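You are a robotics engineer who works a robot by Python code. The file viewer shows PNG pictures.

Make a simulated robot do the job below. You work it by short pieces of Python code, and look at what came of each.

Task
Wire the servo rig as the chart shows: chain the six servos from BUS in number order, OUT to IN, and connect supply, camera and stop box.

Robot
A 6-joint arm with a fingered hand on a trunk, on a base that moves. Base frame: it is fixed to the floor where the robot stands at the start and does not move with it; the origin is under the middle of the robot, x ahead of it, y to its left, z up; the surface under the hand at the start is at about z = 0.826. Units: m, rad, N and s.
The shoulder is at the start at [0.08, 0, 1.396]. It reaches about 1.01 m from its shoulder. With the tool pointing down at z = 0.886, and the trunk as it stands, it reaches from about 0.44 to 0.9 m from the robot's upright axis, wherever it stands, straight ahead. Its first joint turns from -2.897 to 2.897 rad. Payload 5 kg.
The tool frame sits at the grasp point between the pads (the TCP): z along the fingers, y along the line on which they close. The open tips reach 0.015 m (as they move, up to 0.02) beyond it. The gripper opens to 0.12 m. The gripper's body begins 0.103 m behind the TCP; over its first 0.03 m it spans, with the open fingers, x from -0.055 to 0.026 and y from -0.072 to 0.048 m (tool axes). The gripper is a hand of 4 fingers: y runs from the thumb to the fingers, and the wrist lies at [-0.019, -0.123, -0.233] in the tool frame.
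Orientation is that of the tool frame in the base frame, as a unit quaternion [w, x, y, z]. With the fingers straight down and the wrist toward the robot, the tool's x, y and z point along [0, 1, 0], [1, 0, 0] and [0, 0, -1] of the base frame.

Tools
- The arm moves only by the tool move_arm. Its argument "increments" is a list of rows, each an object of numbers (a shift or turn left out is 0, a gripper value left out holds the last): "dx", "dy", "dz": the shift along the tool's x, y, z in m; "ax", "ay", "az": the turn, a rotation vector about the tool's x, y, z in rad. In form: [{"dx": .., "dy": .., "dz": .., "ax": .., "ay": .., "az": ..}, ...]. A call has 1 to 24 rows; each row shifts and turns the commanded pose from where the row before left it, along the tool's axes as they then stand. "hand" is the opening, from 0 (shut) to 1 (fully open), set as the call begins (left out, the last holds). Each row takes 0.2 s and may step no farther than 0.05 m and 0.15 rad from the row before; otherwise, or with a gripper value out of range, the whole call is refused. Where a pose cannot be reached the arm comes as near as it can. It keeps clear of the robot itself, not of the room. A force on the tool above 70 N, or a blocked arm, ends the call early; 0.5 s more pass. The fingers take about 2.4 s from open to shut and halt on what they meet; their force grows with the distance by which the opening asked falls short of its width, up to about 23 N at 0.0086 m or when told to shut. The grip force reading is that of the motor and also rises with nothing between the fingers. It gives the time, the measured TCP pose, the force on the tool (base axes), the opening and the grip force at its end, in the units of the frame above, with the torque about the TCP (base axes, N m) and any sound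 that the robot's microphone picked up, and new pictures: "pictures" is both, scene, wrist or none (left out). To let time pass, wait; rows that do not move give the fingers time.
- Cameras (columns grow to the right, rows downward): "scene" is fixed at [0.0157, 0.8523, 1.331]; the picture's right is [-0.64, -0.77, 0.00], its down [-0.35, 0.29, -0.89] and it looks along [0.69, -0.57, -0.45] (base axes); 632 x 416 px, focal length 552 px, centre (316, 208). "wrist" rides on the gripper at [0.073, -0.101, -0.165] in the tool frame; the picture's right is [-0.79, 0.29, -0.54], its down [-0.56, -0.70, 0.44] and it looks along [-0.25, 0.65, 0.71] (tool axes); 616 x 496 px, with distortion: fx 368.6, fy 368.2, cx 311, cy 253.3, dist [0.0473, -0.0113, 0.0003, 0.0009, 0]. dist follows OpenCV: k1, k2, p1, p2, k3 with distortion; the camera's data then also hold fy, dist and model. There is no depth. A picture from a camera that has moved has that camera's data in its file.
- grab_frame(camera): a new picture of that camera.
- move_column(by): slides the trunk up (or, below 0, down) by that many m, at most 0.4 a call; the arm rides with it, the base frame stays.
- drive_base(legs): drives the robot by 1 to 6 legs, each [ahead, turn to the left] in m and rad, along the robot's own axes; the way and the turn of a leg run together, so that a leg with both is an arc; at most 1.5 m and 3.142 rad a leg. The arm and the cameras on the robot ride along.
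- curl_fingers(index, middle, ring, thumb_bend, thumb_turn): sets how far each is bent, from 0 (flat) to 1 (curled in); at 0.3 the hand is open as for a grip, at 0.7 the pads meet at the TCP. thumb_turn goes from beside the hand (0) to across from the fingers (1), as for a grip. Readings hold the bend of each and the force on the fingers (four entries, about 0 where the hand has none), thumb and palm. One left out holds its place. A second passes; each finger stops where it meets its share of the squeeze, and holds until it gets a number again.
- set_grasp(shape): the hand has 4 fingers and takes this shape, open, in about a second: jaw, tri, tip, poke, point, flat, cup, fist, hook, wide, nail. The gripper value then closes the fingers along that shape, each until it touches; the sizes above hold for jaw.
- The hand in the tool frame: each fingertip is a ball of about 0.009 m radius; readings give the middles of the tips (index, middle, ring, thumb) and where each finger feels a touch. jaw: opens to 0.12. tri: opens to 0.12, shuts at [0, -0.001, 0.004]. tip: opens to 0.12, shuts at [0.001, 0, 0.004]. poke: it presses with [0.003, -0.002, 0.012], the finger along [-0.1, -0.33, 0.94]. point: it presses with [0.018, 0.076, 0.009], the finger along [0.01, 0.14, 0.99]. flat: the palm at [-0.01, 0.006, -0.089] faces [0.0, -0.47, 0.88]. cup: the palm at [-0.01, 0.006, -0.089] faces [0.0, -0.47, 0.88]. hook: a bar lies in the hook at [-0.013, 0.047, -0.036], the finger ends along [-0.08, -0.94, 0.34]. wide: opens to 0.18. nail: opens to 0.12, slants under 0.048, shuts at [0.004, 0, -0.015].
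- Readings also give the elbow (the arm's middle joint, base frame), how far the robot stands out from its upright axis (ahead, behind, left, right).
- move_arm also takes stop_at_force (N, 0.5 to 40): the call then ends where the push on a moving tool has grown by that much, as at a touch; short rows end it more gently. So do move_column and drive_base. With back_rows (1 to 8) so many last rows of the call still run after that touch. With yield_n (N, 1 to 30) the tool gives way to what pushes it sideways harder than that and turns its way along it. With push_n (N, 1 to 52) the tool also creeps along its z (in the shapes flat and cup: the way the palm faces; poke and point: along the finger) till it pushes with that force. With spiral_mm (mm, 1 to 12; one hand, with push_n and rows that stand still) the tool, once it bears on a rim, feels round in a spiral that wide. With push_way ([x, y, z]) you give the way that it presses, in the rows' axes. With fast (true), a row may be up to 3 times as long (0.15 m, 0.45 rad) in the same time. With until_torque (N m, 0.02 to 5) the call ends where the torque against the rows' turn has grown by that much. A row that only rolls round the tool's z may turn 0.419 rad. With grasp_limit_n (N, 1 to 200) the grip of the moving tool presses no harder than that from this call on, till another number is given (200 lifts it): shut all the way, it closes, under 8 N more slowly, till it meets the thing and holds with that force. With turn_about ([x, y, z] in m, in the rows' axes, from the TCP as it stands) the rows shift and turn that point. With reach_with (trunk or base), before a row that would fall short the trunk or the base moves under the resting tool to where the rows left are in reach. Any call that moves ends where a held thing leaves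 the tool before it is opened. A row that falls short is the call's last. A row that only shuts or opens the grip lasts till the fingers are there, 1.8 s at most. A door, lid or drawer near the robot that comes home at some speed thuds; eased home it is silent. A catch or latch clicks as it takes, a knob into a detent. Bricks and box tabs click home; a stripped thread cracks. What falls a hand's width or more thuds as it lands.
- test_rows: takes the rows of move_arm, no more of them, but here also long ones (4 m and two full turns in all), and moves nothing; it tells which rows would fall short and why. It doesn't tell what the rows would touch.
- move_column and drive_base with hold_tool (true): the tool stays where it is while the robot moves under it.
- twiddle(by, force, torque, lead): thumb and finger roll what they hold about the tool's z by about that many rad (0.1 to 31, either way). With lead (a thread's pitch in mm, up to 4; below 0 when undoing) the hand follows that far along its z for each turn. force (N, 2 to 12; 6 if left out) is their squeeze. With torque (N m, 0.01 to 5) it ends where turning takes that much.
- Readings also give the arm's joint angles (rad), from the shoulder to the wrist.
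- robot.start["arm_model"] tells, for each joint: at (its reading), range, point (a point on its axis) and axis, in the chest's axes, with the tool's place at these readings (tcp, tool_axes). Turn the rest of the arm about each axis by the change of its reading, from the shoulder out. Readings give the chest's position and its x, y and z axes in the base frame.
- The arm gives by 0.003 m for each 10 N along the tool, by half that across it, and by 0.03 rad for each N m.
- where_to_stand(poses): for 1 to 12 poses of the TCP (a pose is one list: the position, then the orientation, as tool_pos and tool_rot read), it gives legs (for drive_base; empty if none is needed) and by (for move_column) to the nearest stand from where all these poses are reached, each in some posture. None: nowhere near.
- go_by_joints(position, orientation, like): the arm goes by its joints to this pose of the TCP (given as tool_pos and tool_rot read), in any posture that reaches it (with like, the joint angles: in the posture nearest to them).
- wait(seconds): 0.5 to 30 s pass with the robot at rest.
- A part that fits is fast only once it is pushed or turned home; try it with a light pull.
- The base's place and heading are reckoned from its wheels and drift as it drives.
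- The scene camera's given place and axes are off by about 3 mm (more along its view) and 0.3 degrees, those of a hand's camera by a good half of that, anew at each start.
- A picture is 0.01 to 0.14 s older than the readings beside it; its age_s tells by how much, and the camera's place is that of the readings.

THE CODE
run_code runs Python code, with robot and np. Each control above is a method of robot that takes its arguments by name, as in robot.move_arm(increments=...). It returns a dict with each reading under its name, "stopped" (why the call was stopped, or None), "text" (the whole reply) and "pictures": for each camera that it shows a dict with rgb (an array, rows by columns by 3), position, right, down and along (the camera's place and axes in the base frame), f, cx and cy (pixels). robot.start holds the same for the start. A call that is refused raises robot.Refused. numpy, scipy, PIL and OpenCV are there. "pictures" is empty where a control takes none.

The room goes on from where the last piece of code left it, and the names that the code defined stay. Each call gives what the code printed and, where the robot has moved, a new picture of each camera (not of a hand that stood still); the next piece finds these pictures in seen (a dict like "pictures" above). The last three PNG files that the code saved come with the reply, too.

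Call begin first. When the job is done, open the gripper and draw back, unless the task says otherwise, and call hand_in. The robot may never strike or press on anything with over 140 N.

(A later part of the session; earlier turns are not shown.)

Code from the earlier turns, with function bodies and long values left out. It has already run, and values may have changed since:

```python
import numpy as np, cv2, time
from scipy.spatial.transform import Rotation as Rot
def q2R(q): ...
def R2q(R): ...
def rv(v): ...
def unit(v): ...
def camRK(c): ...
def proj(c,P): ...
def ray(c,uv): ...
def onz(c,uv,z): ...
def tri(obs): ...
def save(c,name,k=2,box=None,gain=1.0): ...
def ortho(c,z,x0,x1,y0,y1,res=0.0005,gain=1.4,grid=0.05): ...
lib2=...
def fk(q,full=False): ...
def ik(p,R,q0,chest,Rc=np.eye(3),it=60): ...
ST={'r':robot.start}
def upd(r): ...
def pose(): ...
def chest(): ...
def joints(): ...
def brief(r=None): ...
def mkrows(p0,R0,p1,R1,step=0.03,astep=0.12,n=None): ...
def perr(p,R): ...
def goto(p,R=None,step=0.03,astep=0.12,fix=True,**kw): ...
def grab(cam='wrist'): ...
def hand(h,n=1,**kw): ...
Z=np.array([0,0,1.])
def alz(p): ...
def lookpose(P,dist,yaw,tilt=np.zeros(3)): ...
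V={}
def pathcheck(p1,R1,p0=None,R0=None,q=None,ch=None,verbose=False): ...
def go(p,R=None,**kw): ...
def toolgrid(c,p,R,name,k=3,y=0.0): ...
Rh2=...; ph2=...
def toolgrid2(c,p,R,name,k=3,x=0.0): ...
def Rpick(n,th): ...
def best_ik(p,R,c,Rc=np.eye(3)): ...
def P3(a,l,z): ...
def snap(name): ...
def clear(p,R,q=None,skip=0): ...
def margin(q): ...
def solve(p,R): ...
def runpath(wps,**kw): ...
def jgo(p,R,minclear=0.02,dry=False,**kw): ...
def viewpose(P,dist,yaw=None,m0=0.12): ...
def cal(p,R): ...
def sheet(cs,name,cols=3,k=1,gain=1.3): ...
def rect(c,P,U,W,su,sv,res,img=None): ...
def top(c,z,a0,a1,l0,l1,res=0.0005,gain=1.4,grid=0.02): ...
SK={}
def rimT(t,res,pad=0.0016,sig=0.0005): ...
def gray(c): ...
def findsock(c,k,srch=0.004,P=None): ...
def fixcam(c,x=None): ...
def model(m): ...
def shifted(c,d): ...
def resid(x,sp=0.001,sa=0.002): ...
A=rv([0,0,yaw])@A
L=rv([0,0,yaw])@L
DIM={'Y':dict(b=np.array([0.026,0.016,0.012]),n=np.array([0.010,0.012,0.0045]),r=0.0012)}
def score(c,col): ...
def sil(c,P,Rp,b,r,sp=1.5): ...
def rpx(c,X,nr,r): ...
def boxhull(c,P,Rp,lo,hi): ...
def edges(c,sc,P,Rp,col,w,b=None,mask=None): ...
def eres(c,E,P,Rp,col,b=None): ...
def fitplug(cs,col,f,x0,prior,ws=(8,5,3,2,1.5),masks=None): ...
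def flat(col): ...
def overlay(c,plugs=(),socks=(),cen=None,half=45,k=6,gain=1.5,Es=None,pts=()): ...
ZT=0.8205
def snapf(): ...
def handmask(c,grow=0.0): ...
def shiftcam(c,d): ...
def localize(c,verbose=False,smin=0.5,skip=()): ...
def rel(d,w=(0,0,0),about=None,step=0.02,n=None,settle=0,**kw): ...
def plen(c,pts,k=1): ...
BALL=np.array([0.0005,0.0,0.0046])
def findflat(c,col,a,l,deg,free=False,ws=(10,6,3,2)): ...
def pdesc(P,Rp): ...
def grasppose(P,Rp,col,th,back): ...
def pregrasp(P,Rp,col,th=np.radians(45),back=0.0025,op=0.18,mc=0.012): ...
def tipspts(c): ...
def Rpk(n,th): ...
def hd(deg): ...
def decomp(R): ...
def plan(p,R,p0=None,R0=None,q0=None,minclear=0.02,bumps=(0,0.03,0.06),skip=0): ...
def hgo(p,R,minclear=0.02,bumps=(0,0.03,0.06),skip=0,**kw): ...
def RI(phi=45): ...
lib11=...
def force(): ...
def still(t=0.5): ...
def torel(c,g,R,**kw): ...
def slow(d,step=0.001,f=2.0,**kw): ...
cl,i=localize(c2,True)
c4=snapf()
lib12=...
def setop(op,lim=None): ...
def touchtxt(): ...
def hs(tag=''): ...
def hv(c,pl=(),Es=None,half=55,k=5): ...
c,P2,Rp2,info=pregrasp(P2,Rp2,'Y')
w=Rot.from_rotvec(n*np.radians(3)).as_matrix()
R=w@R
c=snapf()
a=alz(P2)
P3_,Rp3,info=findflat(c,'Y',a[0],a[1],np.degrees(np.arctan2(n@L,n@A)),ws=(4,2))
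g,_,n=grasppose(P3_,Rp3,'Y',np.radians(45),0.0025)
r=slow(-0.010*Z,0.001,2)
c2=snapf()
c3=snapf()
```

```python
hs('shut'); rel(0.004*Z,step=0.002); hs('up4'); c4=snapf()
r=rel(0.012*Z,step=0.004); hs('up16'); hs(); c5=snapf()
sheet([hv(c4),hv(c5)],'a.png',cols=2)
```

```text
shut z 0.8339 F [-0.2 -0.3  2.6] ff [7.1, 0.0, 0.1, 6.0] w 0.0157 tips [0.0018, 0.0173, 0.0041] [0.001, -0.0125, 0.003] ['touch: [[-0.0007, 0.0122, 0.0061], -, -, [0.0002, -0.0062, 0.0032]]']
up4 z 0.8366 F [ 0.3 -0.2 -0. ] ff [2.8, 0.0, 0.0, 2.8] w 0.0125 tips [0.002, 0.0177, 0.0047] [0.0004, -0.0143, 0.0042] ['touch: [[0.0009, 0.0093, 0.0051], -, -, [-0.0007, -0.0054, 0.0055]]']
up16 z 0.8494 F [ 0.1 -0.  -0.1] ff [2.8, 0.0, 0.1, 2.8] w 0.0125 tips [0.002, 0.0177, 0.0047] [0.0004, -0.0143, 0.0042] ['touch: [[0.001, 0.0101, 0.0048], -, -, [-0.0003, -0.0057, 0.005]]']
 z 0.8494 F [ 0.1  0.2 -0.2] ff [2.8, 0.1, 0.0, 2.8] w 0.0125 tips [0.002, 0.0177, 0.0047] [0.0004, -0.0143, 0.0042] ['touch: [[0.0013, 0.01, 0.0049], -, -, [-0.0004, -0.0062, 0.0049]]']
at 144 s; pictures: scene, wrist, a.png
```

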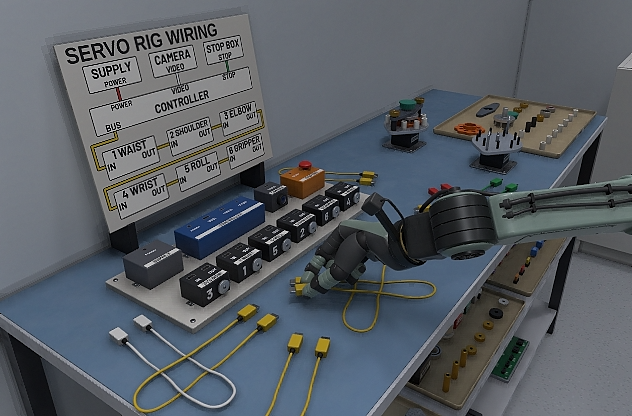

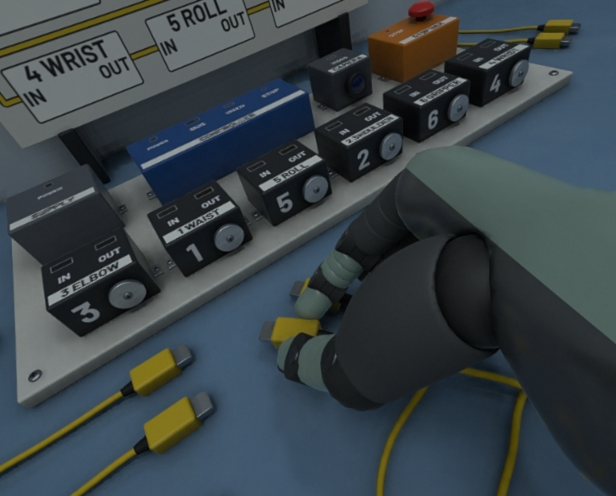

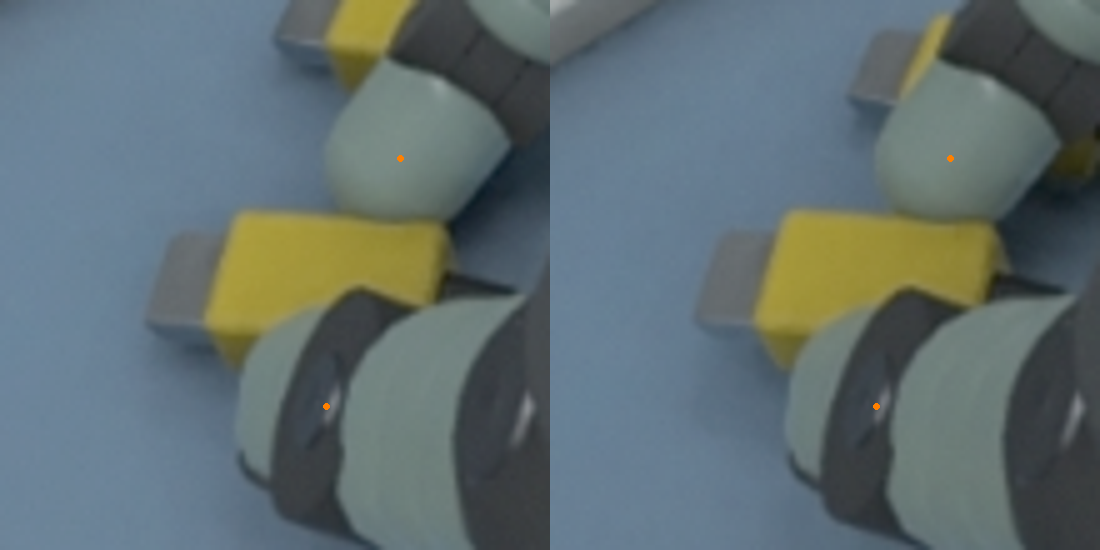

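```python
lib13=r'''
import re,ast
def touches():
    t=touchtxt()
    if not t: return [None]*4
    return ast.literal_eval(t[0][6:].strip().replace('-,','None,').replace('-]','None]'))
def nomhand(th,back,dt=-0.0045):
    n=np.array([np.cos(th),0,np.sin(th)]); t=np.array([np.sin(th),0,-np.cos(th)]); w=np.cross(t,n)
    return BALL+n*back+t*dt,np.array([n,w,t]).T
def inhand(c,col,H0,ymid=None,ws=(8,5,3,2,1.5),sr=0.1,sp=0.3,sy=0.0004,cs=None):
    """H=(centre,axes) in the tool frame"""
    p,R=c['tool']; P0,R0=H0
    tp=c['tips']; mid=(tp[0]+tp[3])/2+np.array([0,0.0004,0]) if ymid is None else ymid
    def g(x): return P0+x[:3],R0@rv(x[3:])
    def f(x): P,Rp=g(x); return p+R@P,R@Rp
    def prior(x):
        P,Rp=g(x); ax=np.argmax(np.abs(R0[1])); w=Rp[:,ax]*np.sign(R0[1,ax])
        return np.r_[(P-mid)@w/sy,x[:3]/0.005,w[0]/sr,w[2]/sr,x[3+ax]/sp]
    x,info=fitplug([c],col,f,np.zeros(6),prior,ws=ws,masks=[handmask(c,0.0012)])
    H=g(x); P,Rp=H; info['world']=f(x)
    info['txt']='in hand: centre %s pitch %.1f w %s pinch at(n,w,t) %s n=%d med %.2f inl %.2f'%((P*1000).round(1),np.degrees(np.arctan2(Rp[2,0],Rp[0,0])),Rp[:,np.argmax(np.abs(Rp[1]))].round(3),(Rp.T@(mid-P)*1000).round(1),info['n'],info['med'],info['inl'])
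    return H,info
'''
open('lib13.py','w').write(lib13); exec(lib13)
H,info=inhand(c5,'Y',nomhand(np.radians(45),0.004)); print(info['txt']); ims=[hv(c5,[(*info['world'],'Y')],info['Es'][0])]
rel(-0.008*Z,step=0.004)
for lim in (12,18):
    setop(0,lim); hs(lim); hs(lim); hs(lim); c=snapf(); H,info=inhand(c,'Y',H); print(info['txt']); ims.append(hv(c,[(*info['world'],'Y')],info['Es'][0]))
sheet(ims,'a.png',cols=3)
```

```text
in hand: centre [ 0.5  2.  12.8] pitch 46.1 w [-0.085 -0.996 -0.022] pinch at(n,w,t) [-5.5  0.1  6.2] n=36 med 0.07 inl 1.00
12 z 0.8407 F [ 0.4 -0.3 -0.2] ff [4.9, 0.1, 0.1, 4.9] w 0.0138 tips [0.002, 0.0177, 0.0047] [-0.0004, -0.0137, 0.0034] ['touch: [[0.0009, 0.0101, 0.0055], -, -, [0.0, -0.0062, 0.0035]]']
12 z 0.8406 F [ 0.2 -0.5 -0.4] ff [4.8, 0.0, 0.1, 5.0] w 0.0138 tips [0.002, 0.0177, 0.0047] [-0.0004, -0.0137, 0.0034] ['touch: [[0.0009, 0.0103, 0.0046], -, -, [0.0, -0.0063, 0.0042]]']
12 z 0.8406 F [-0.1 -0.1 -0.2] ff [4.8, 0.1, 0.0, 4.8] w 0.0138 tips [0.002, 0.0177, 0.0047] [-0.0004, -0.0137, 0.0034] ['touch: [[0.001, 0.0096, 0.006], -, -, [-0.0002, -0.0057, 0.004]]']
in hand: centre [ 0.4  2.3 12.8] pitch 46.7 w [-0.072 -0.997 -0.025] pinch at(n,w,t) [-6.1  0.1  6.3] n=34 med 0.07 inl 1.00
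18 z 0.8406 F [ 0.1 -0.2 -0.1] ff [7.1, 0.1, 0.0, 7.1] w 0.0143 tips [0.0023, 0.0157, 0.0052] [-0.0004, -0.0137, 0.0034] ['touch: [[0.0009, 0.0097, 0.0049], -, -, [-0.0001, -0.0058, 0.0036]]']
18 z 0.8406 F [-0.3  0.5  0.2] ff [7.0, 0.0, 0.0, 7.1] w 0.0143 tips [0.0023, 0.0157, 0.0052] [-0.0004, -0.0137, 0.0034] ['touch: [[0.001, 0.0102, 0.0048], -, -, [-0.0002, -0.0062, 0.0036]]']
18 z 0.8406 F [ 0.1 -0.   0.3] ff [7.0, 0.1, 0.0, 7.1] w 0.0143 tips [0.0023, 0.0157, 0.0052] [-0.0004, -0.0137, 0.0034] ['touch: [[0.0022, 0.01, 0.0045], -, -, [-0.0001, -0.0051, 0.0037]]']
in hand: centre [ 0.5  1.7 11.8] pitch 47.2 w [-0.084 -0.996  0.016] pinch at(n,w,t) [-5.2  0.2  5.4] n=32 med 0.10 inl 1.00
at 150 s; pictures: scene, wrist, a.png
```

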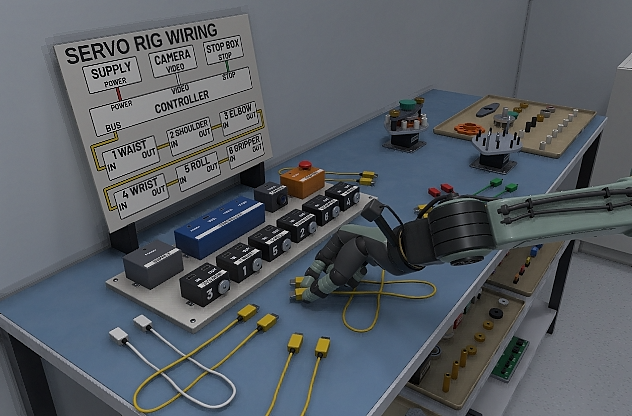

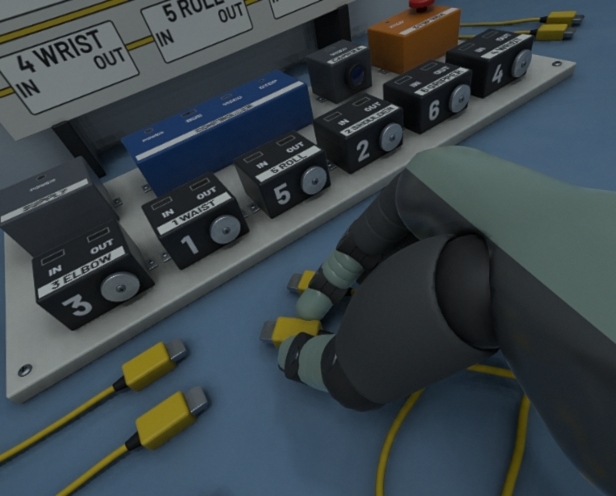

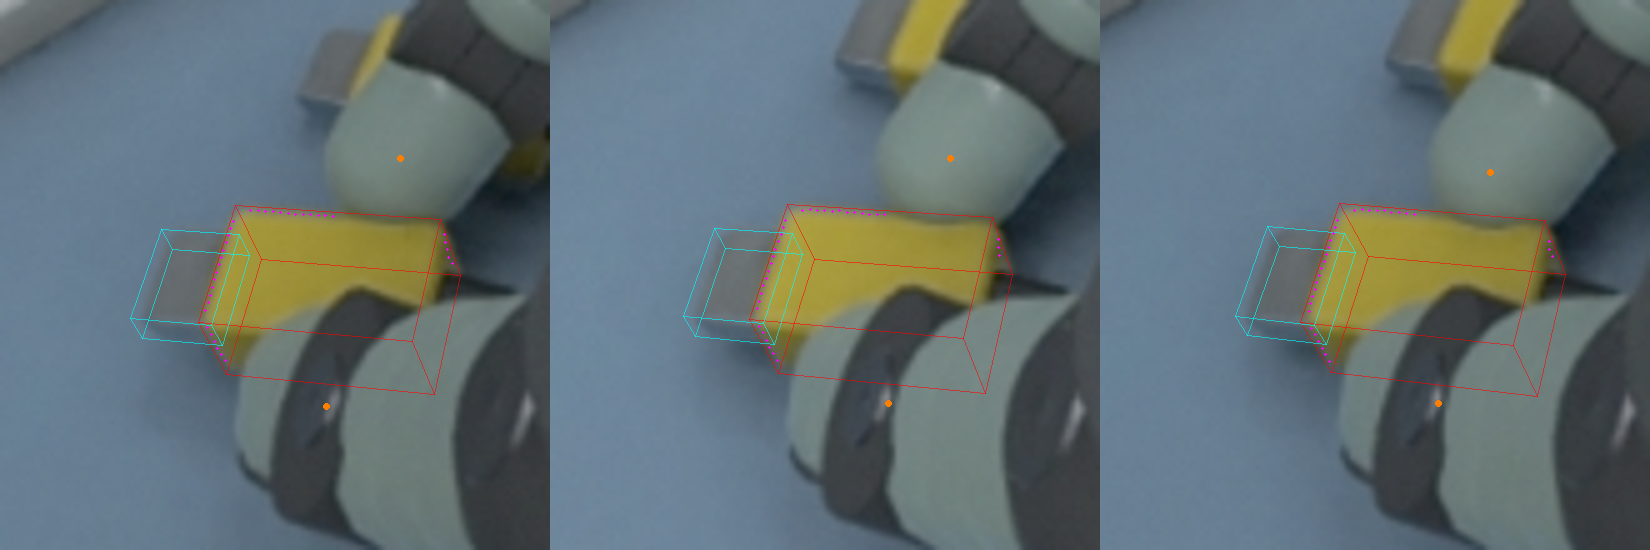

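```python
slow(-0.008*Z,0.001,1.5); setop(0.18); hs('open'); c=snapf(); rel(0.03*Z)
hgo(pose()[0]+0.08*Z-0.05*A,Rpk(hd(80),0.2))
upd(robot.set_grasp(shape='nail')); setop(0.14); hs('nail')
print(plan(ph2,Rh2)[1:]); hgo(ph2,Rh2); hs()
c=grab('scene'); p,R=pose(); im1=toolgrid2(c,p,R,'t.png',k=5).crop((1150,800,2050,1500))
sheet([im1,hv(snapf(),half=70)],'a.png',cols=2)
```

```text
STOPPED: stopped in row 8: the force on the tool changed by as much as was asked; the commanded pose now lies on the row's line, as far along as the tool got
open z 0.8356 F [-0.   0.2  1.2] ff [1.0, 0.0, 0.1, 0.0] w 0.0222 tips [0.0011, 0.0206, 0.0038] [-0.0002, -0.0159, 0.0032] ['touch: [[-0.0048, 0.023, 0.0123], -, -, -]']
nail z 0.9442 F [-0.2  0.   0.2] ff [0.0, 0.0, 0.0, 0.0] w 0.016 tips [0.0034, 0.0184, -0.0134] [0.0031, -0.0184, -0.0172] []
(0.39491365084312613, (0.1221818269590136, (0, 0)))
 z 1.0920 F [ 0.   0.1 -0.1] ff [0.1, 0.0, 0.0, 0.0] w 0.016 tips [0.0034, 0.0184, -0.0134] [0.0031, -0.0184, -0.0172] []
at 165 s; pictures: scene, wrist, a.png
```

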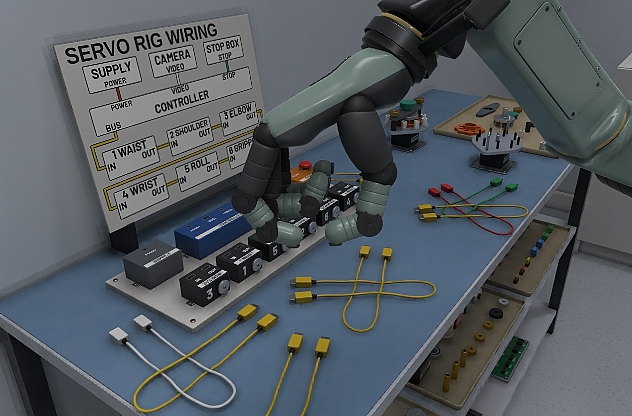

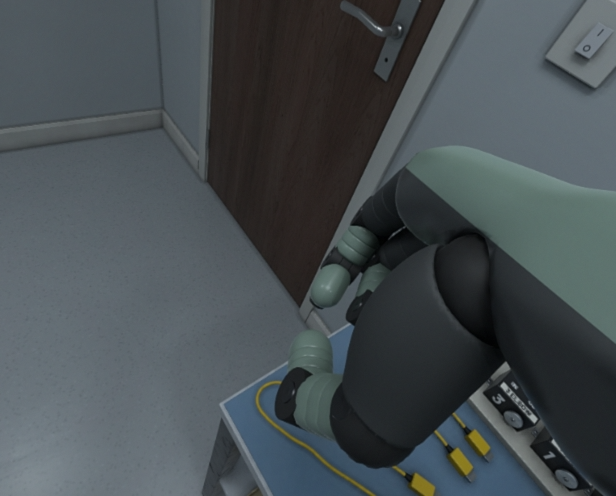

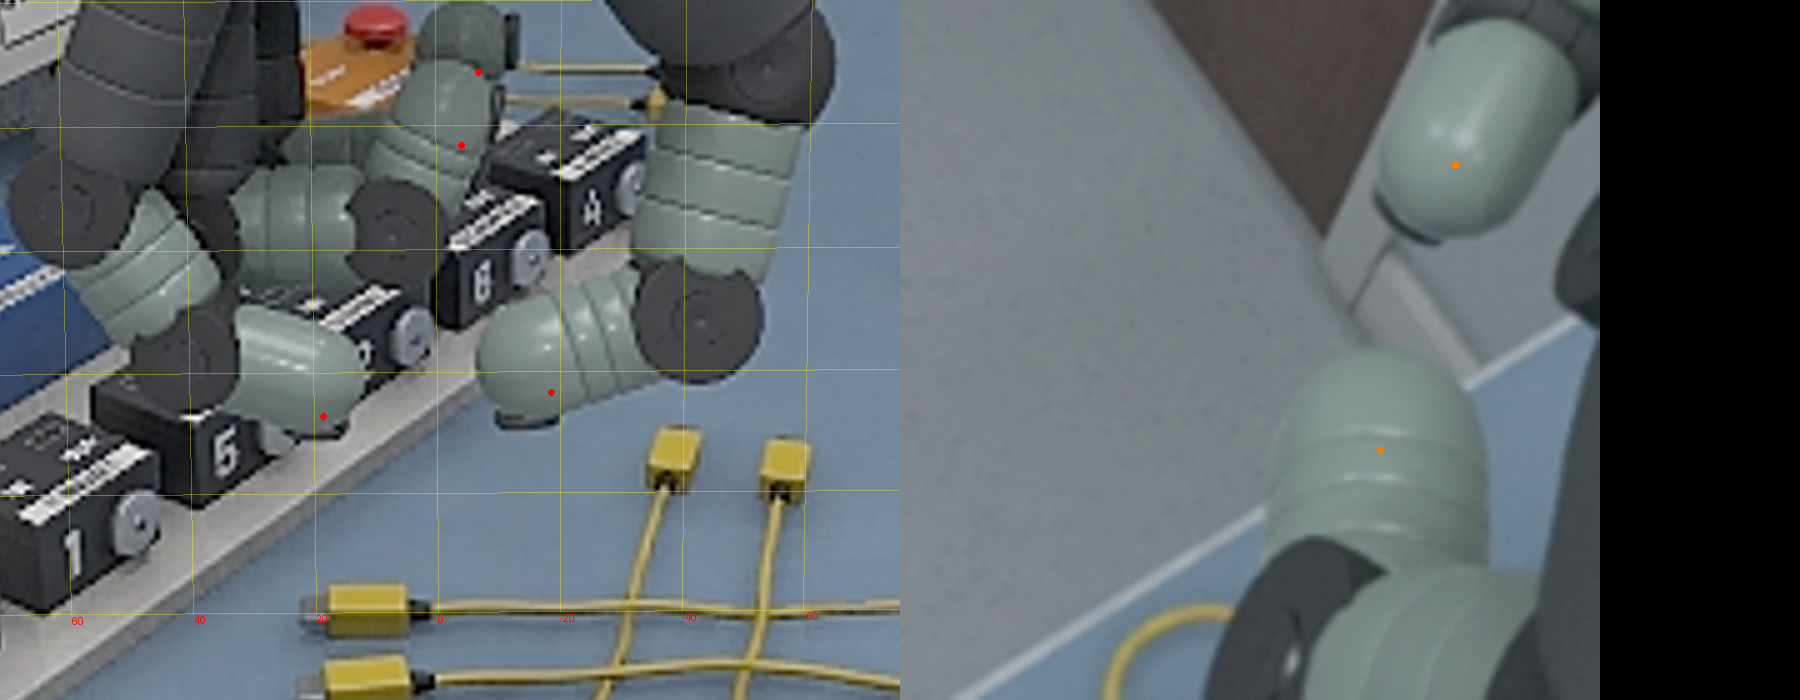

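```python
lib14=r'''
def deg_of(Rp): return np.degrees(np.arctan2(Rp[:,0]@L,Rp[:,0]@A))
def pick(P,Rp,col,th=45,back=0.0025,op=0.18,lim=16,lift=0.02,roll=1.5,side=0.0,yawoff=0.0):
    th=np.radians(th); ims=[]
    c,P,Rp,info=pregrasp(P,Rp,col,th,back,op)
    ims.append(overlay(c,[(P,Rp,col)],Es=info['Es'][0],half=55,k=4))
    if info['n']<25 or info['inl']<0.75: sheet(ims,'a.png'); raise RuntimeError('poor fit')
    g,R,n=grasppose(P,Rp,col,th,back); W=rv(Z*np.radians(yawoff))@rv(n*np.radians(roll)); R=W@R; sv=np.cross(Z,n)*side
    torel(c,g+0.018*Z+sv,R,settle=1); c=snapf(); a=alz(P); P1,Rp1,info=findflat(c,col,a[0],a[1],deg_of(Rp),ws=(4,2))
    if info['n']>=15 and np.linalg.norm(P1-P)<0.004: P=P1
    else: print('second look not used',info['n'],P1-P)
    g,_,n=grasppose(P,Rp,col,th,back)
    torel(c,g+0.007*Z+sv,R,settle=1)
    r=slow(-0.011*Z,0.001,2); rel(-0.0015*Z,settle=1); hs('press')
    zb=(pose()[0]+pose()[1]@BALL)[2]-ZT
    if zb>0.0145: sheet(ims+[hv(snapf(),k=4)],'a.png'); raise RuntimeError('fingers stand high %.4f'%zb)
    setop(0,7); still(1.0); rel(0.004*Z,step=0.002); setop(0,lim); still(1.0)
    rel(lift*Z,step=0.005); hs('held')
    c=snapf(); H,info=inhand(c,col,nomhand(th,back+0.001,-0.0055)); print(info['txt']); ims.append(hv(c,[(*info['world'],col)],info['Es'][0],k=4))
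    ST['H']=H; ST['col']=col; return ims
'''
open('lib14.py','w').write(lib14); exec(lib14)
lib2=lib2.replace("if r.get('stopped'): print('STOPPED:',r['stopped'])","if r.get('stopped'): print('STOPPED:',r['stopped'][:75])")
_r=ST.copy(); exec(lib2); ST.update(_r); open('lib2.py','w').write(lib2)
upd(robot.set_grasp(shape='tip')); setop(0.18)
hgo(P3(0.55,0.3,0.98),Rpk(hd(60),0.3))
ims=pick(P3_,Rp3,'Y'); sheet(ims,'a.png')
```

```text
pre A 0.6451 L 0.2702 z 0.8261 deg 43.2 66 0.11 1.0
STOPPED: stopped in row 10: the force on the tool changed by as much as was asked; t
press z 0.8352 F [-0.5 -0.   4.7] ff [3.0, 0.1, 0.1, 1.8] w 0.0182 tips [0.001, 0.0187, 0.0048] [0.0007, -0.0206, 0.0039] ['touch: [[-0.0045, 0.0198, 0.0157], -, -, [-0.0073, -0.0228, 0.0157]]']
held z 0.8570 F [-0.5 -0.2 -0.2] ff [9.7, 0.0, 0.1, 9.4] w 0.0022 tips [0.0021, 0.0118, 0.0063] [0.0008, -0.0178, 0.0041] ['touch: [[0.0015, 0.0055, 0.0056], -, -, [-0.0002, -0.0103, 0.0051]]']
in hand: centre [-0.6 -2.5 11.4] pitch 46.2 w [-0.06  -0.998 -0.031] pinch at(n,w,t) [-3.1  0.1  5.8] n=31 med 0.09 inl 1.00
at 186 s; pictures: scene, wrist, a.png
```

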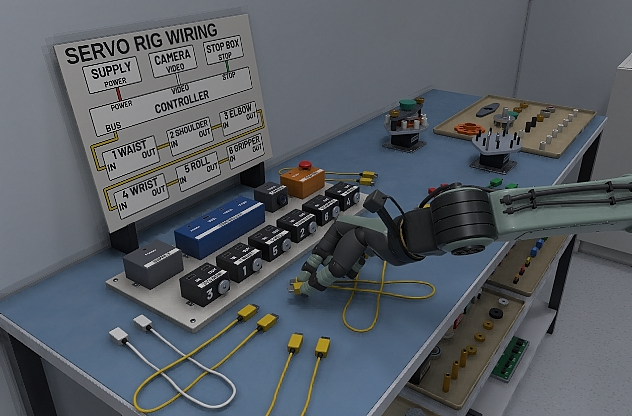

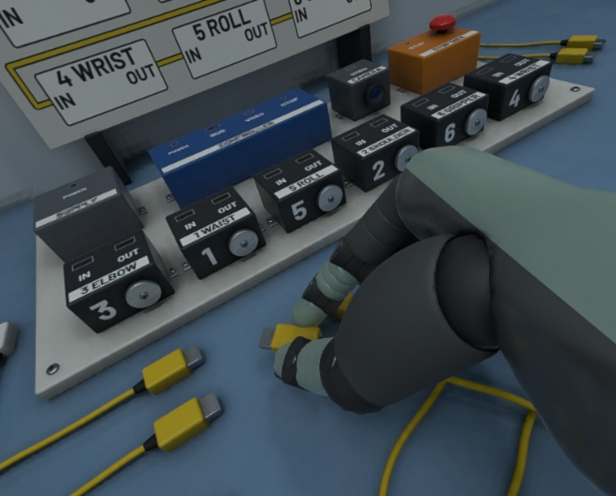

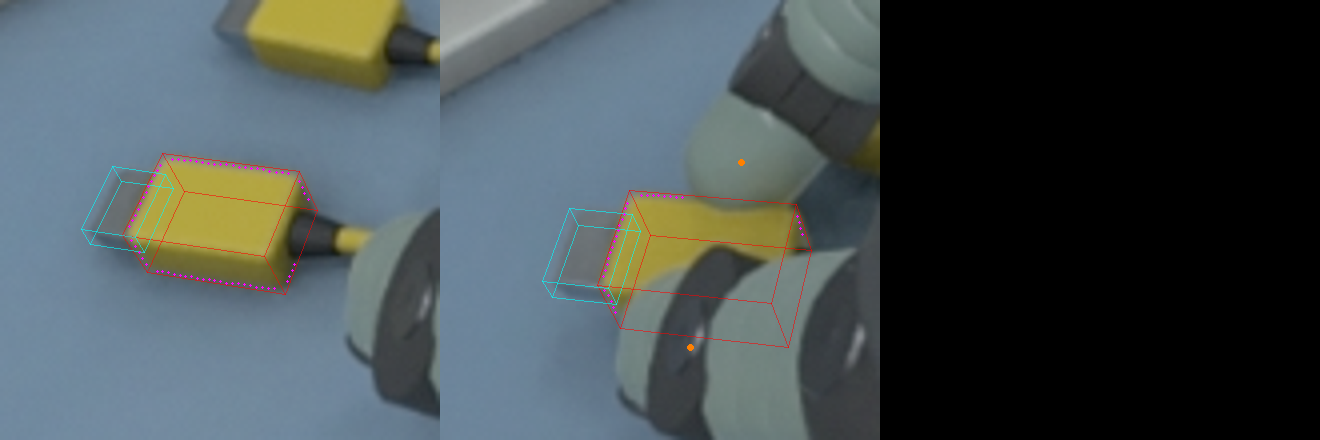

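```python
lib15=r'''
def tipof(P,Rp,col): return P+Rp[:,0]*(DIM[col]['b'][0]/2+DIM[col]['n'][0])
def RW(yaw=0.0,flip=False):
    n=-Z; t=rv(Z*yaw)@(A if flip else -A); return np.array([n,np.cross(t,n),t]).T
def toolfor(H,col,tip,Rw):
    R=Rw@H[1].T; return tip-R@tipof(*H,col),R
def look(k,col=None,verbose=True,**kw):
    col=col or ST['col']; c,li=localize(snapf()); H,info=inhand(c,col,ST['H'],**kw)
    P,Rp=info['world']; e=tipof(P,Rp,col)-SK[k][1]
    w=Rot.from_matrix(Rp@ST.get('Rw',RW()).T).as_rotvec()
    if verbose: print('%s tip-socket (A,L,Z) %s tilt %s | socks %d sd %s | %s'%(k,(alz(e)*1000).round(2),np.degrees(alz(w)).round(1),li['n'],(li['sd'][:3]*1000).round(2) if li['n'] else None,info['txt']))
    im=overlay(c,[(P,Rp,col)],[k],cen=proj(c,tipof(P,Rp,col))+[15,0],half=50,k=5,Es=info['Es'][0],gain=1.8)
    return dict(c=c,H=H,e=e,w=w,im=im,info=info,li=li,P=P,Rp=Rp)
'''
open('lib15.py','w').write(lib15); exec(lib15)
DIM['Y']['n'][0]=0.0095
H=ST['H']; p,R=toolfor(H,'Y',SK['BUS'][1]+0.012*Z,RW()); print(decomp(R),solve(p,R),clear(p,R))
go(pose()[0]+0.04*Z,step=0.015)
hgo(P3(0.68,0.25,0.95),R,step=0.02,astep=0.1); hs()
hgo(p+0.03*Z,R,step=0.015); goto(p,R,step=0.01); hs()
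o=look('BUS'); sheet([o['im'],save(o['c'],'t.png',1,gain=1.6)],'a.png',cols=2)
```

```text
(np.float64(178.73448690346856), np.float64(-0.7652692101602333), array([-0.046 ,  0.001 ,  0.0442])) (0.9221478184477109, array([-0.1747,  0.5464,  0.    ,  0.9571,  0.8117, -0.7944, -1.9906])) (0.024906022995381923, (4, 1))
 z 0.9498 F [ 0.1 -0.2 -0.3] ff [9.7, 0.0, 0.0, 9.9] w 0.0048 tips [0.0021, 0.0118, 0.0063] [0.0008, -0.0178, 0.0041] ['touch: [[0.0022, 0.0061, 0.0061], -, -, [0.0005, -0.01, 0.0054]]']
 z 0.9109 F [ 0.1  0.1 -0.1] ff [9.2, 0.1, 0.1, 9.2] w 0.004 tips [0.0021, 0.0118, 0.0063] [-0.0003, -0.0171, 0.0044] ['touch: [[0.0004, 0.0064, 0.0059], -, -, [-0.0003, -0.0102, 0.0049]]']
BUS tip-socket (A,L,Z) [3.37 0.1  9.81] tilt [-0.9 -0.3  2.2] | socks 8 sd [0.05 0.09 0.1 ] | in hand: centre [-1.1 -2.2 11. ] pitch 47.0 w [-0.096 -0.995 -0.016] pinch at(n,w,t) [-2.7 -0.   5.4] n=30 med 0.05 inl 1.00
at 199 s; pictures: scene, wrist, a.png
```

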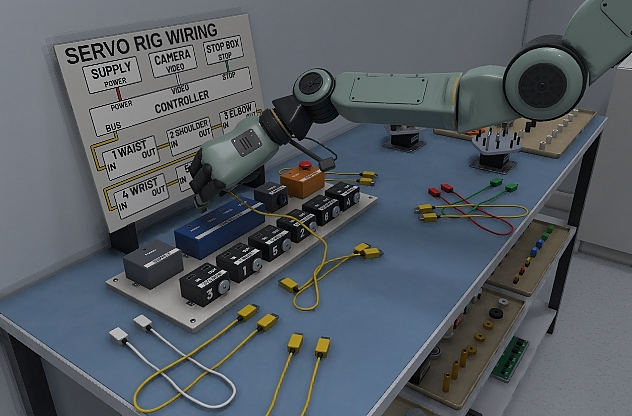

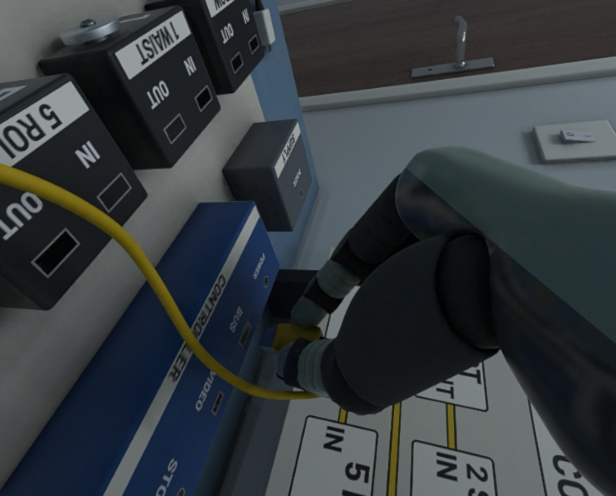

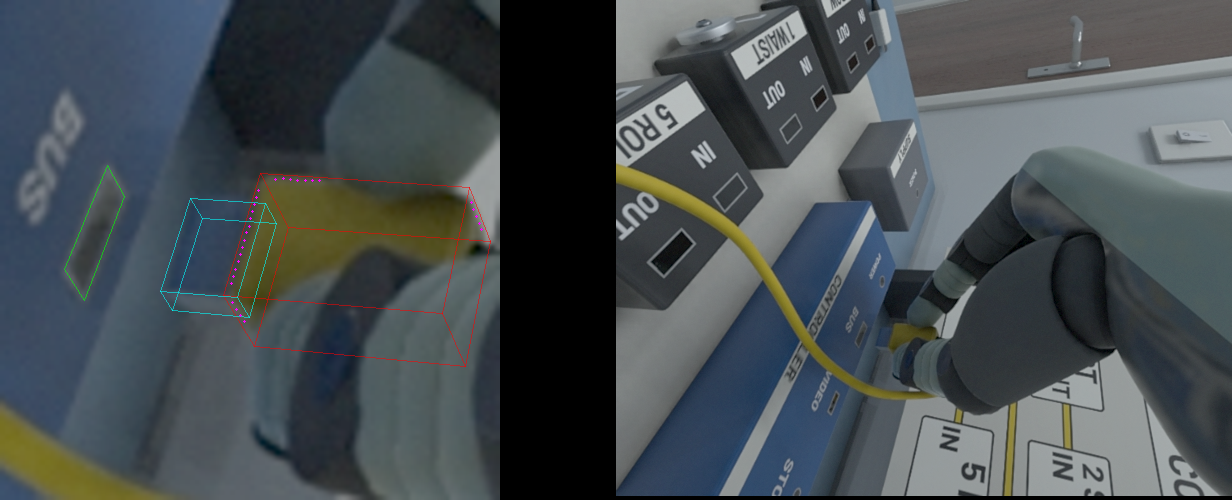

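```python
lib16=r'''
def servo(k,h=0.002,off=(0,0),tol=0.00035,it=6,rot=True,**kw):
    for i in range(it):
        o=look(k,**kw); d=P3(off[0],off[1],h)-o['e']
        if np.hypot(d[0],d[1])<tol and abs(d[2])<0.0012: return o
        if np.linalg.norm(d[:2])>0.012: raise RuntimeError('far off')
        w=-o['w'] if (rot and i==0 and np.linalg.norm(o['w'])>0.015) else np.zeros(3)
        if abs(d[2])<0.0012: d[2]=0
        rel(d,w,about=pose()[0]+(tipof(o['P'],o['Rp'],ST['col'])-o['c']['tool'][0]),step=0.004,settle=2)
    return look(k,**kw)
'''
open('lib16.py','w').write(lib16); exec(lib16)
ST['H']=o['H']
o=servo('BUS',0.0025); ims=[o['im']]
r=slow(-0.006*Z,0.0005,2); hs('down'); o=look('BUS'); ims.append(o['im']); sheet(ims,'a.png')
```

```text
BUS tip-socket (A,L,Z) [3.79 0.36 9.78] tilt [-0.5 -1.2  2.9] | socks 7 sd [0.05 0.1  0.11] | in hand: centre [-1.1 -2.1 11.1] pitch 47.9 w [-0.1   -0.995 -0.004] pinch at(n,w,t) [-2.9 -0.   5.4] n=30 med 0.05 inl 1.00
BUS tip-socket (A,L,Z) [-0.88 -0.6   3.16] tilt [-0.6  1.7  0.3] | socks 8 sd [0.05 0.1  0.1 ] | in hand: centre [-1.2 -2.2 11. ] pitch 46.0 w [-0.111 -0.994 -0.008] pinch at(n,w,t) [-3.2  0.1  5.3] n=28 med 0.05 inl 1.00
BUS tip-socket (A,L,Z) [ 0.01 -0.04  2.88] tilt [-1.   1.5  1. ] | socks 8 sd [0.05 0.09 0.1 ] | in hand: centre [-1.1 -2.2 10.9] pitch 46.2 w [-0.125 -0.992 -0.005] pinch at(n,w,t) [-3.2  0.1  5.2] n=28 med 0.04 inl 1.00
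STOPPED: stopped in row 12: the force on the tool changed by as much as was asked; t
down z 0.9022 F [-0.1  0.2  1.4] ff [9.7, 0.0, 0.0, 9.1] w 0.002 tips [0.0016, 0.0117, 0.0064] [-0.0014, -0.0174, 0.0037] ['touch: [[0.0011, 0.0059, 0.0072], -, -, [-0.0019, -0.01, 0.0056]]']
BUS tip-socket (A,L,Z) [1.88 1.49 0.02] tilt [-1.8 -0.2  3. ] | socks 8 sd [0.05 0.09 0.1 ] | in hand: centre [-1.8 -2.1 11.4] pitch 47.9 w [-0.16  -0.987  0.008] pinch at(n,w,t) [-3.4  0.   5.7] n=28 med 0.06 inl 1.00
at 204 s; pictures: scene, wrist, a.png
```

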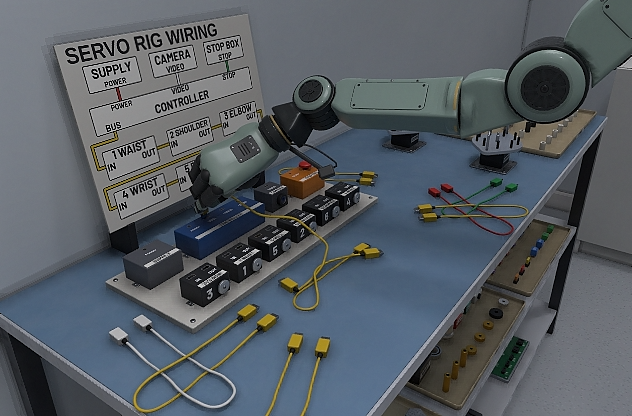

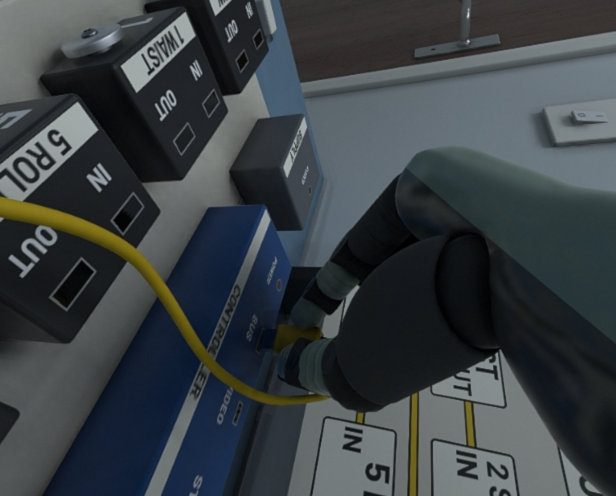

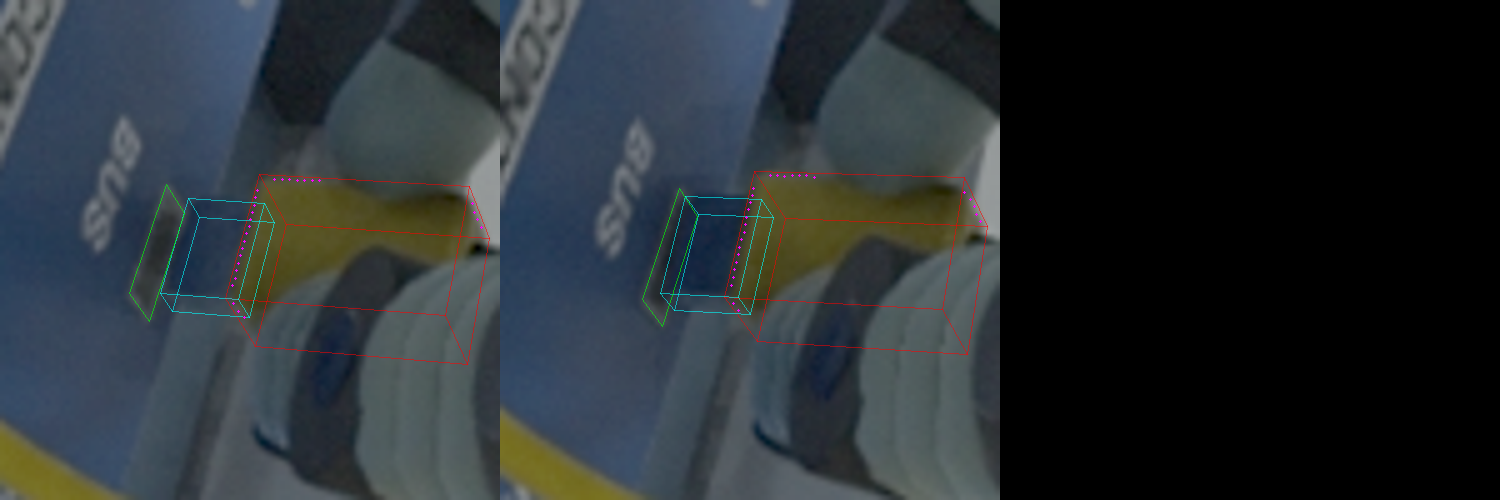

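```python
ST['H']=o['H']; ims=[]
rel(P3(-o['e']@A,-o['e']@L,0.0015),-o['w']*0.7,about=pose()[0]+(tipof(o['P'],o['Rp'],'Y')-o['c']['tool'][0]),settle=2)
for i in range(8):
    o=look('BUS'); F=force(); print('   F',alz(F).round(1),ST['r']['finger forces'][0]); ims.append(o['im'])
    e=alz(o['e'])
    if e[2]<-0.002: break
    dz=-0.001 if (np.hypot(e[0],e[1])<0.0007 or e[2]>0.0015) and F[2]<2 else (0.0005 if F[2]>1 else 0)
    rel(P3(-e[0]*0.8,-e[1]*0.8,dz),settle=2)
sheet(ims[-3:],'a.png')
```

```text
BUS tip-socket (A,L,Z) [ 0.49 -0.53  1.73] tilt [-0.8  0.6  2. ] | socks 8 sd [0.05 0.09 0.1 ] | in hand: centre [-1.9 -2.2 11.8] pitch 47.3 w [-0.174 -0.985  0.018] pinch at(n,w,t) [-3.5  0.1  6.1] n=30 med 0.05 inl 1.00
   F [ 0.2 -0.2  0.3] 9.4
BUS tip-socket (A,L,Z) [-1.32 -0.79  0.26] tilt [-1.2  5.5 -0.1] | socks 8 sd [0.05 0.09 0.1 ] | in hand: centre [-1.6 -2.5 11.7] pitch 42.4 w [-0.152 -0.988 -0.011] pinch at(n,w,t) [-3.1  0.1  6.1] n=29 med 0.04 inl 1.00
   F [-0.5 -0.2 -0.1] 9.3
BUS tip-socket (A,L,Z) [ 0.72  0.66 -0.16] tilt [0.1 2.8 2.4] | socks 8 sd [0.05 0.09 0.1 ] | in hand: centre [-1.5 -2.1 12. ] pitch 45.1 w [-0.167 -0.985  0.036] pinch at(n,w,t) [-3.7  0.1  6.2] n=30 med 0.06 inl 1.00
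   F [-0.6  0.1 -0.1] 9.4
BUS tip-socket (A,L,Z) [-0.27  0.01  0.  ] tilt [-0.5  3.3  0.7] | socks 8 sd [0.05 0.09 0.1 ] | in hand: centre [-1.5 -2.3 11.5] pitch 44.6 w [-0.153 -0.988  0.008] pinch at(n,w,t) [-3.3  0.1  5.8] n=29 med 0.06 inl 1.00
   F [ 0.  -0.3 -0.3] 9.6
BUS tip-socket (A,L,Z) [-1.21 -0.77 -0.24] tilt [-1.7  4.5 -0.8] | socks 8 sd [0.05 0.1  0.1 ] | in hand: centre [-1.4 -2.6 11.1] pitch 43.4 w [-0.149 -0.988 -0.024] pinch at(n,w,t) [-3.   0.1  5.5] n=28 med 0.05 inl 1.00
   F [-0.3 -0.3  0.7] 9.5
BUS tip-socket (A,L,Z) [ 0.26  0.11 -0.66] tilt [-1.   3.2  1.3] | socks 8 sd [0.05 0.09 0.1 ] | in hand: centre [-1.5 -2.4 11.7] pitch 44.7 w [-0.166 -0.986  0.01 ] pinch at(n,w,t) [-3.4 -0.   5.9] n=30 med 0.07 inl 1.00
   F [-0.9  0.1  0.3] 9.5
BUS tip-socket (A,L,Z) [-0.77 -0.45 -0.91] tilt [-2.7  4.5 -0.5] | socks 8 sd [0.05 0.09 0.09] | in hand: centre [-1.5 -2.5 11. ] pitch 43.5 w [-0.165 -0.986 -0.034] pinch at(n,w,t) [-2.8  0.   5.1] n=29 med 0.09 inl 1.00
   F [-0.8 -0.1  1.4] 9.6
BUS tip-socket (A,L,Z) [-0.64 -0.28 -1.01] tilt [-2.  4. -0.] | socks 8 sd [0.05 0.09 0.09] | in hand: centre [-1.7 -2.6 11.1] pitch 44.0 w [-0.163 -0.986 -0.019] pinch at(n,w,t) [-2.9 -0.1  5.2] n=29 med 0.06 inl 1.00
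   F [-0.4  0.3  1.2] 9.5
at 211 s; pictures: scene, wrist, a.png
```

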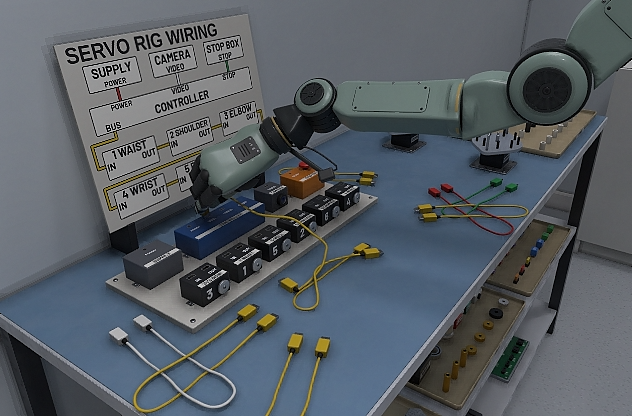

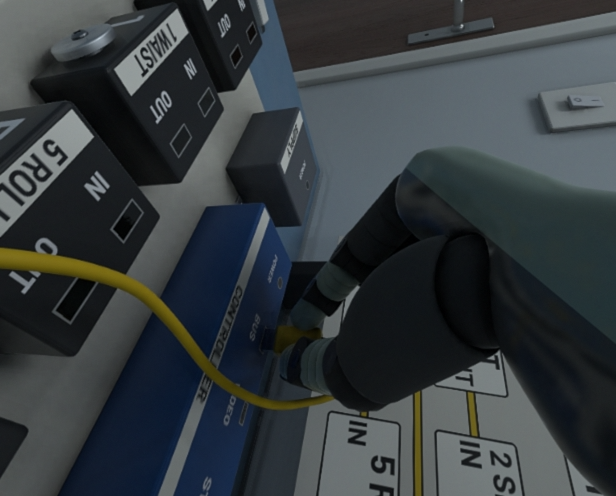

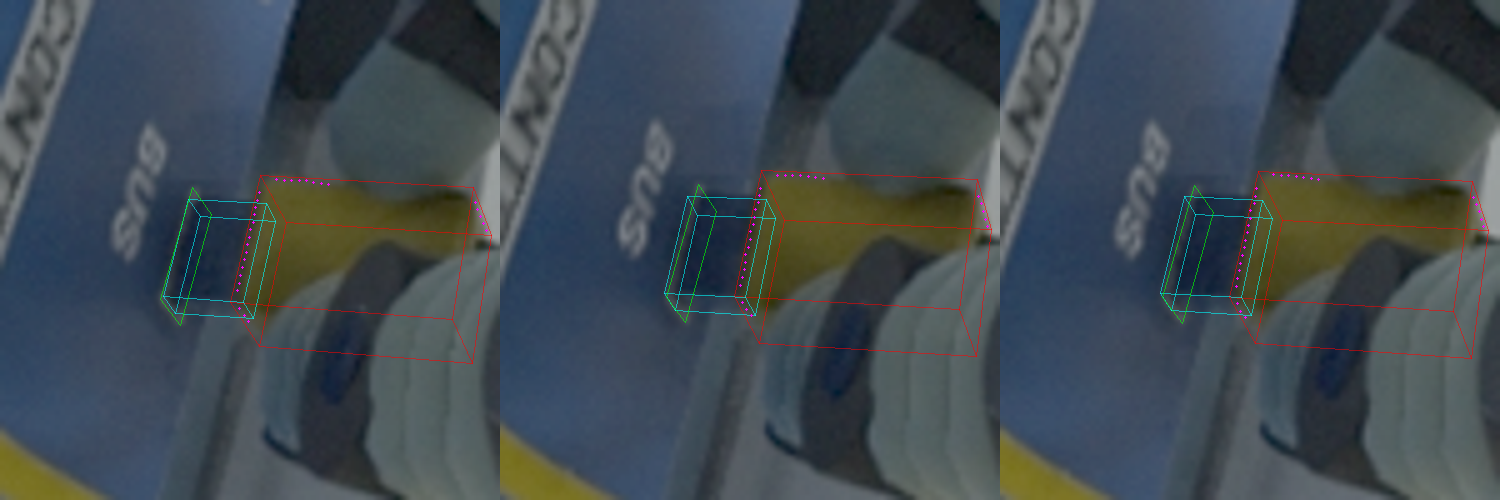

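```python
ims=[]
for i in range(4):
    r=slow(-0.002*Z,0.0005,4); hs(); o=look('BUS'); ims.append(o['im'])
    if force()[2]>5: break
sheet(ims[-3:],'a.png')
```

```text
STOPPED: stopped in row 2: the held thing left the tool; the commanded pose is now t
 z 0.8999 F [-0.2  0.2  0.2] ff [0.0, 0.0, 0.0, 0.0] w 0.0 tips [0.003, 0.0021, 0.0035] [-0.0023, -0.009, 0.0023] []
BUS tip-socket (A,L,Z) [ 2.63  1.65 -3.  ] tilt [ 5.2  0.  -6. ] | socks 9 sd [0.05 0.08 0.08] | in hand: centre [-1.8 -3.  11.4] pitch 47.5 w [-0.001 -1.     0.003] pinch at(n,w,t) [-4.8  0.   7.4] n=0 med 0.00 inl 1.00
 z 0.8979 F [-0.2  0.2  0.2] ff [0.0, 0.1, 0.0, 0.0] w 0.0 tips [0.0074, 0.0034, 0.0053] [-0.0008, -0.0078, 0.0018] []
BUS tip-socket (A,L,Z) [ 2.85  2.97 -4.27] tilt [ 5.1  0.  -6.2] | socks 9 sd [0.05 0.09 0.08] | in hand: centre [-1.8 -1.8 11.4] pitch 47.5 w [ 0.001 -1.    -0.001] pinch at(n,w,t) [-2.3 -0.   9.1] n=0 med 0.00 inl 1.00
 z 0.8954 F [ 0.4 -0.  -0.3] ff [0.1, 0.0, 0.0, 0.0] w 0.0 tips [0.0074, 0.0034, 0.0053] [-0.0008, -0.0078, 0.0018] []
BUS tip-socket (A,L,Z) [ 2.97  3.07 -6.58] tilt [ 5.1  0.1 -6.2] | socks 8 sd [0.05 0.09 0.09] | in hand: centre [-1.8 -1.8 11.4] pitch 47.5 w [ 0.001 -1.    -0.001] pinch at(n,w,t) [-2.3 -0.   9.1] n=0 med 0.00 inl 1.00
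 z 0.8949 F [0.1 0.  0.1] ff [0.1, 0.1, 0.0, 0.0] w 0.0 tips [0.0074, 0.0034, 0.0053] [-0.0008, -0.0078, 0.0018] []
BUS tip-socket (A,L,Z) [ 3.14  3.32 -8.63] tilt [ 5.1  0.  -6.2] | socks 8 sd [0.05 0.08 0.08] | in hand: centre [-1.8 -1.8 11.4] pitch 47.5 w [ 0.001 -1.    -0.001] pinch at(n,w,t) [-2.3 -0.   9.1] n=0 med 0.00 inl 1.00
at 217 s; pictures: scene, wrist, a.png
```

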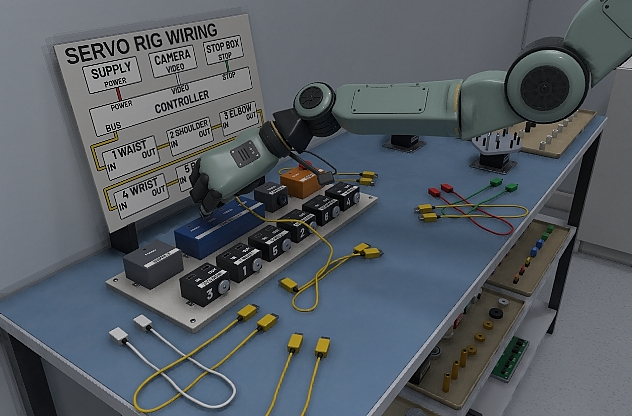

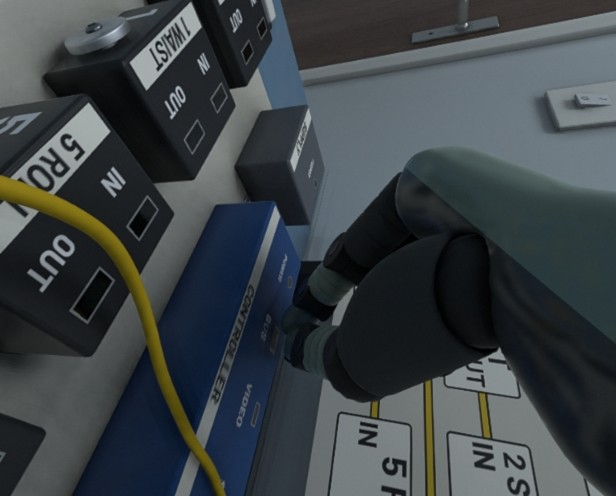

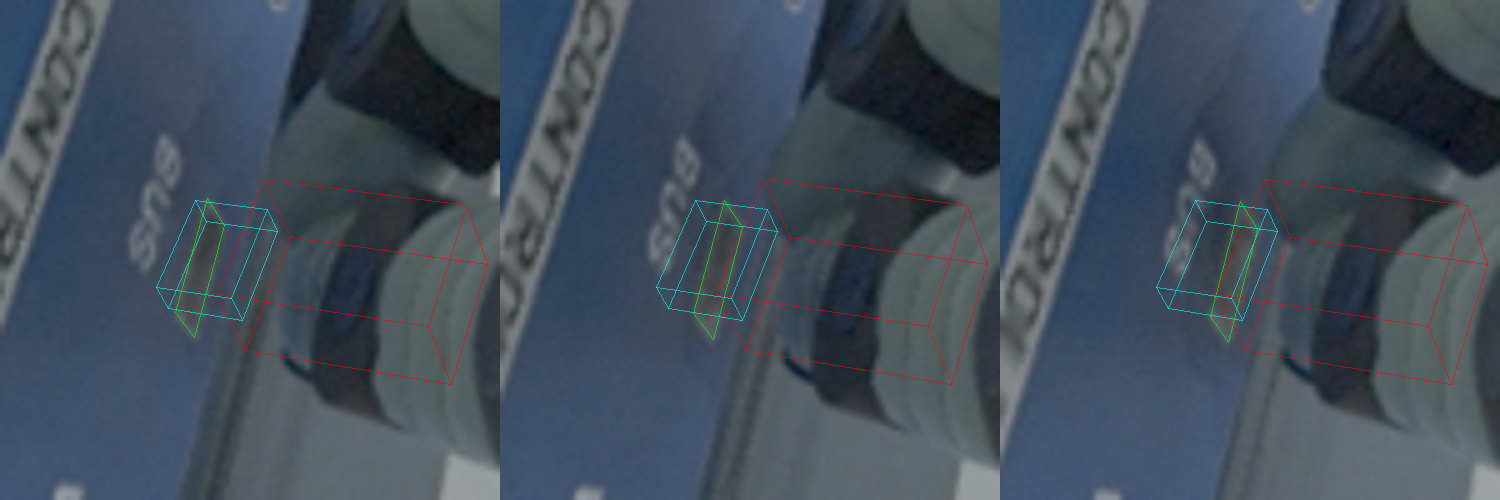

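```python
rel(0.04*Z-0.03*A); setop(0.18,16)
hgo(P3(0.72,0.22,1.0),Rpk(hd(110),0.0))
p,R=viewpose(P3(0.74,0.14,0.83),0.37); hgo(p,R); c=snapf(); V['x']=c
save(c,'a.png',2,gain=1.3)
```

```text
at 226 s; pictures: scene, wrist, a.png
```

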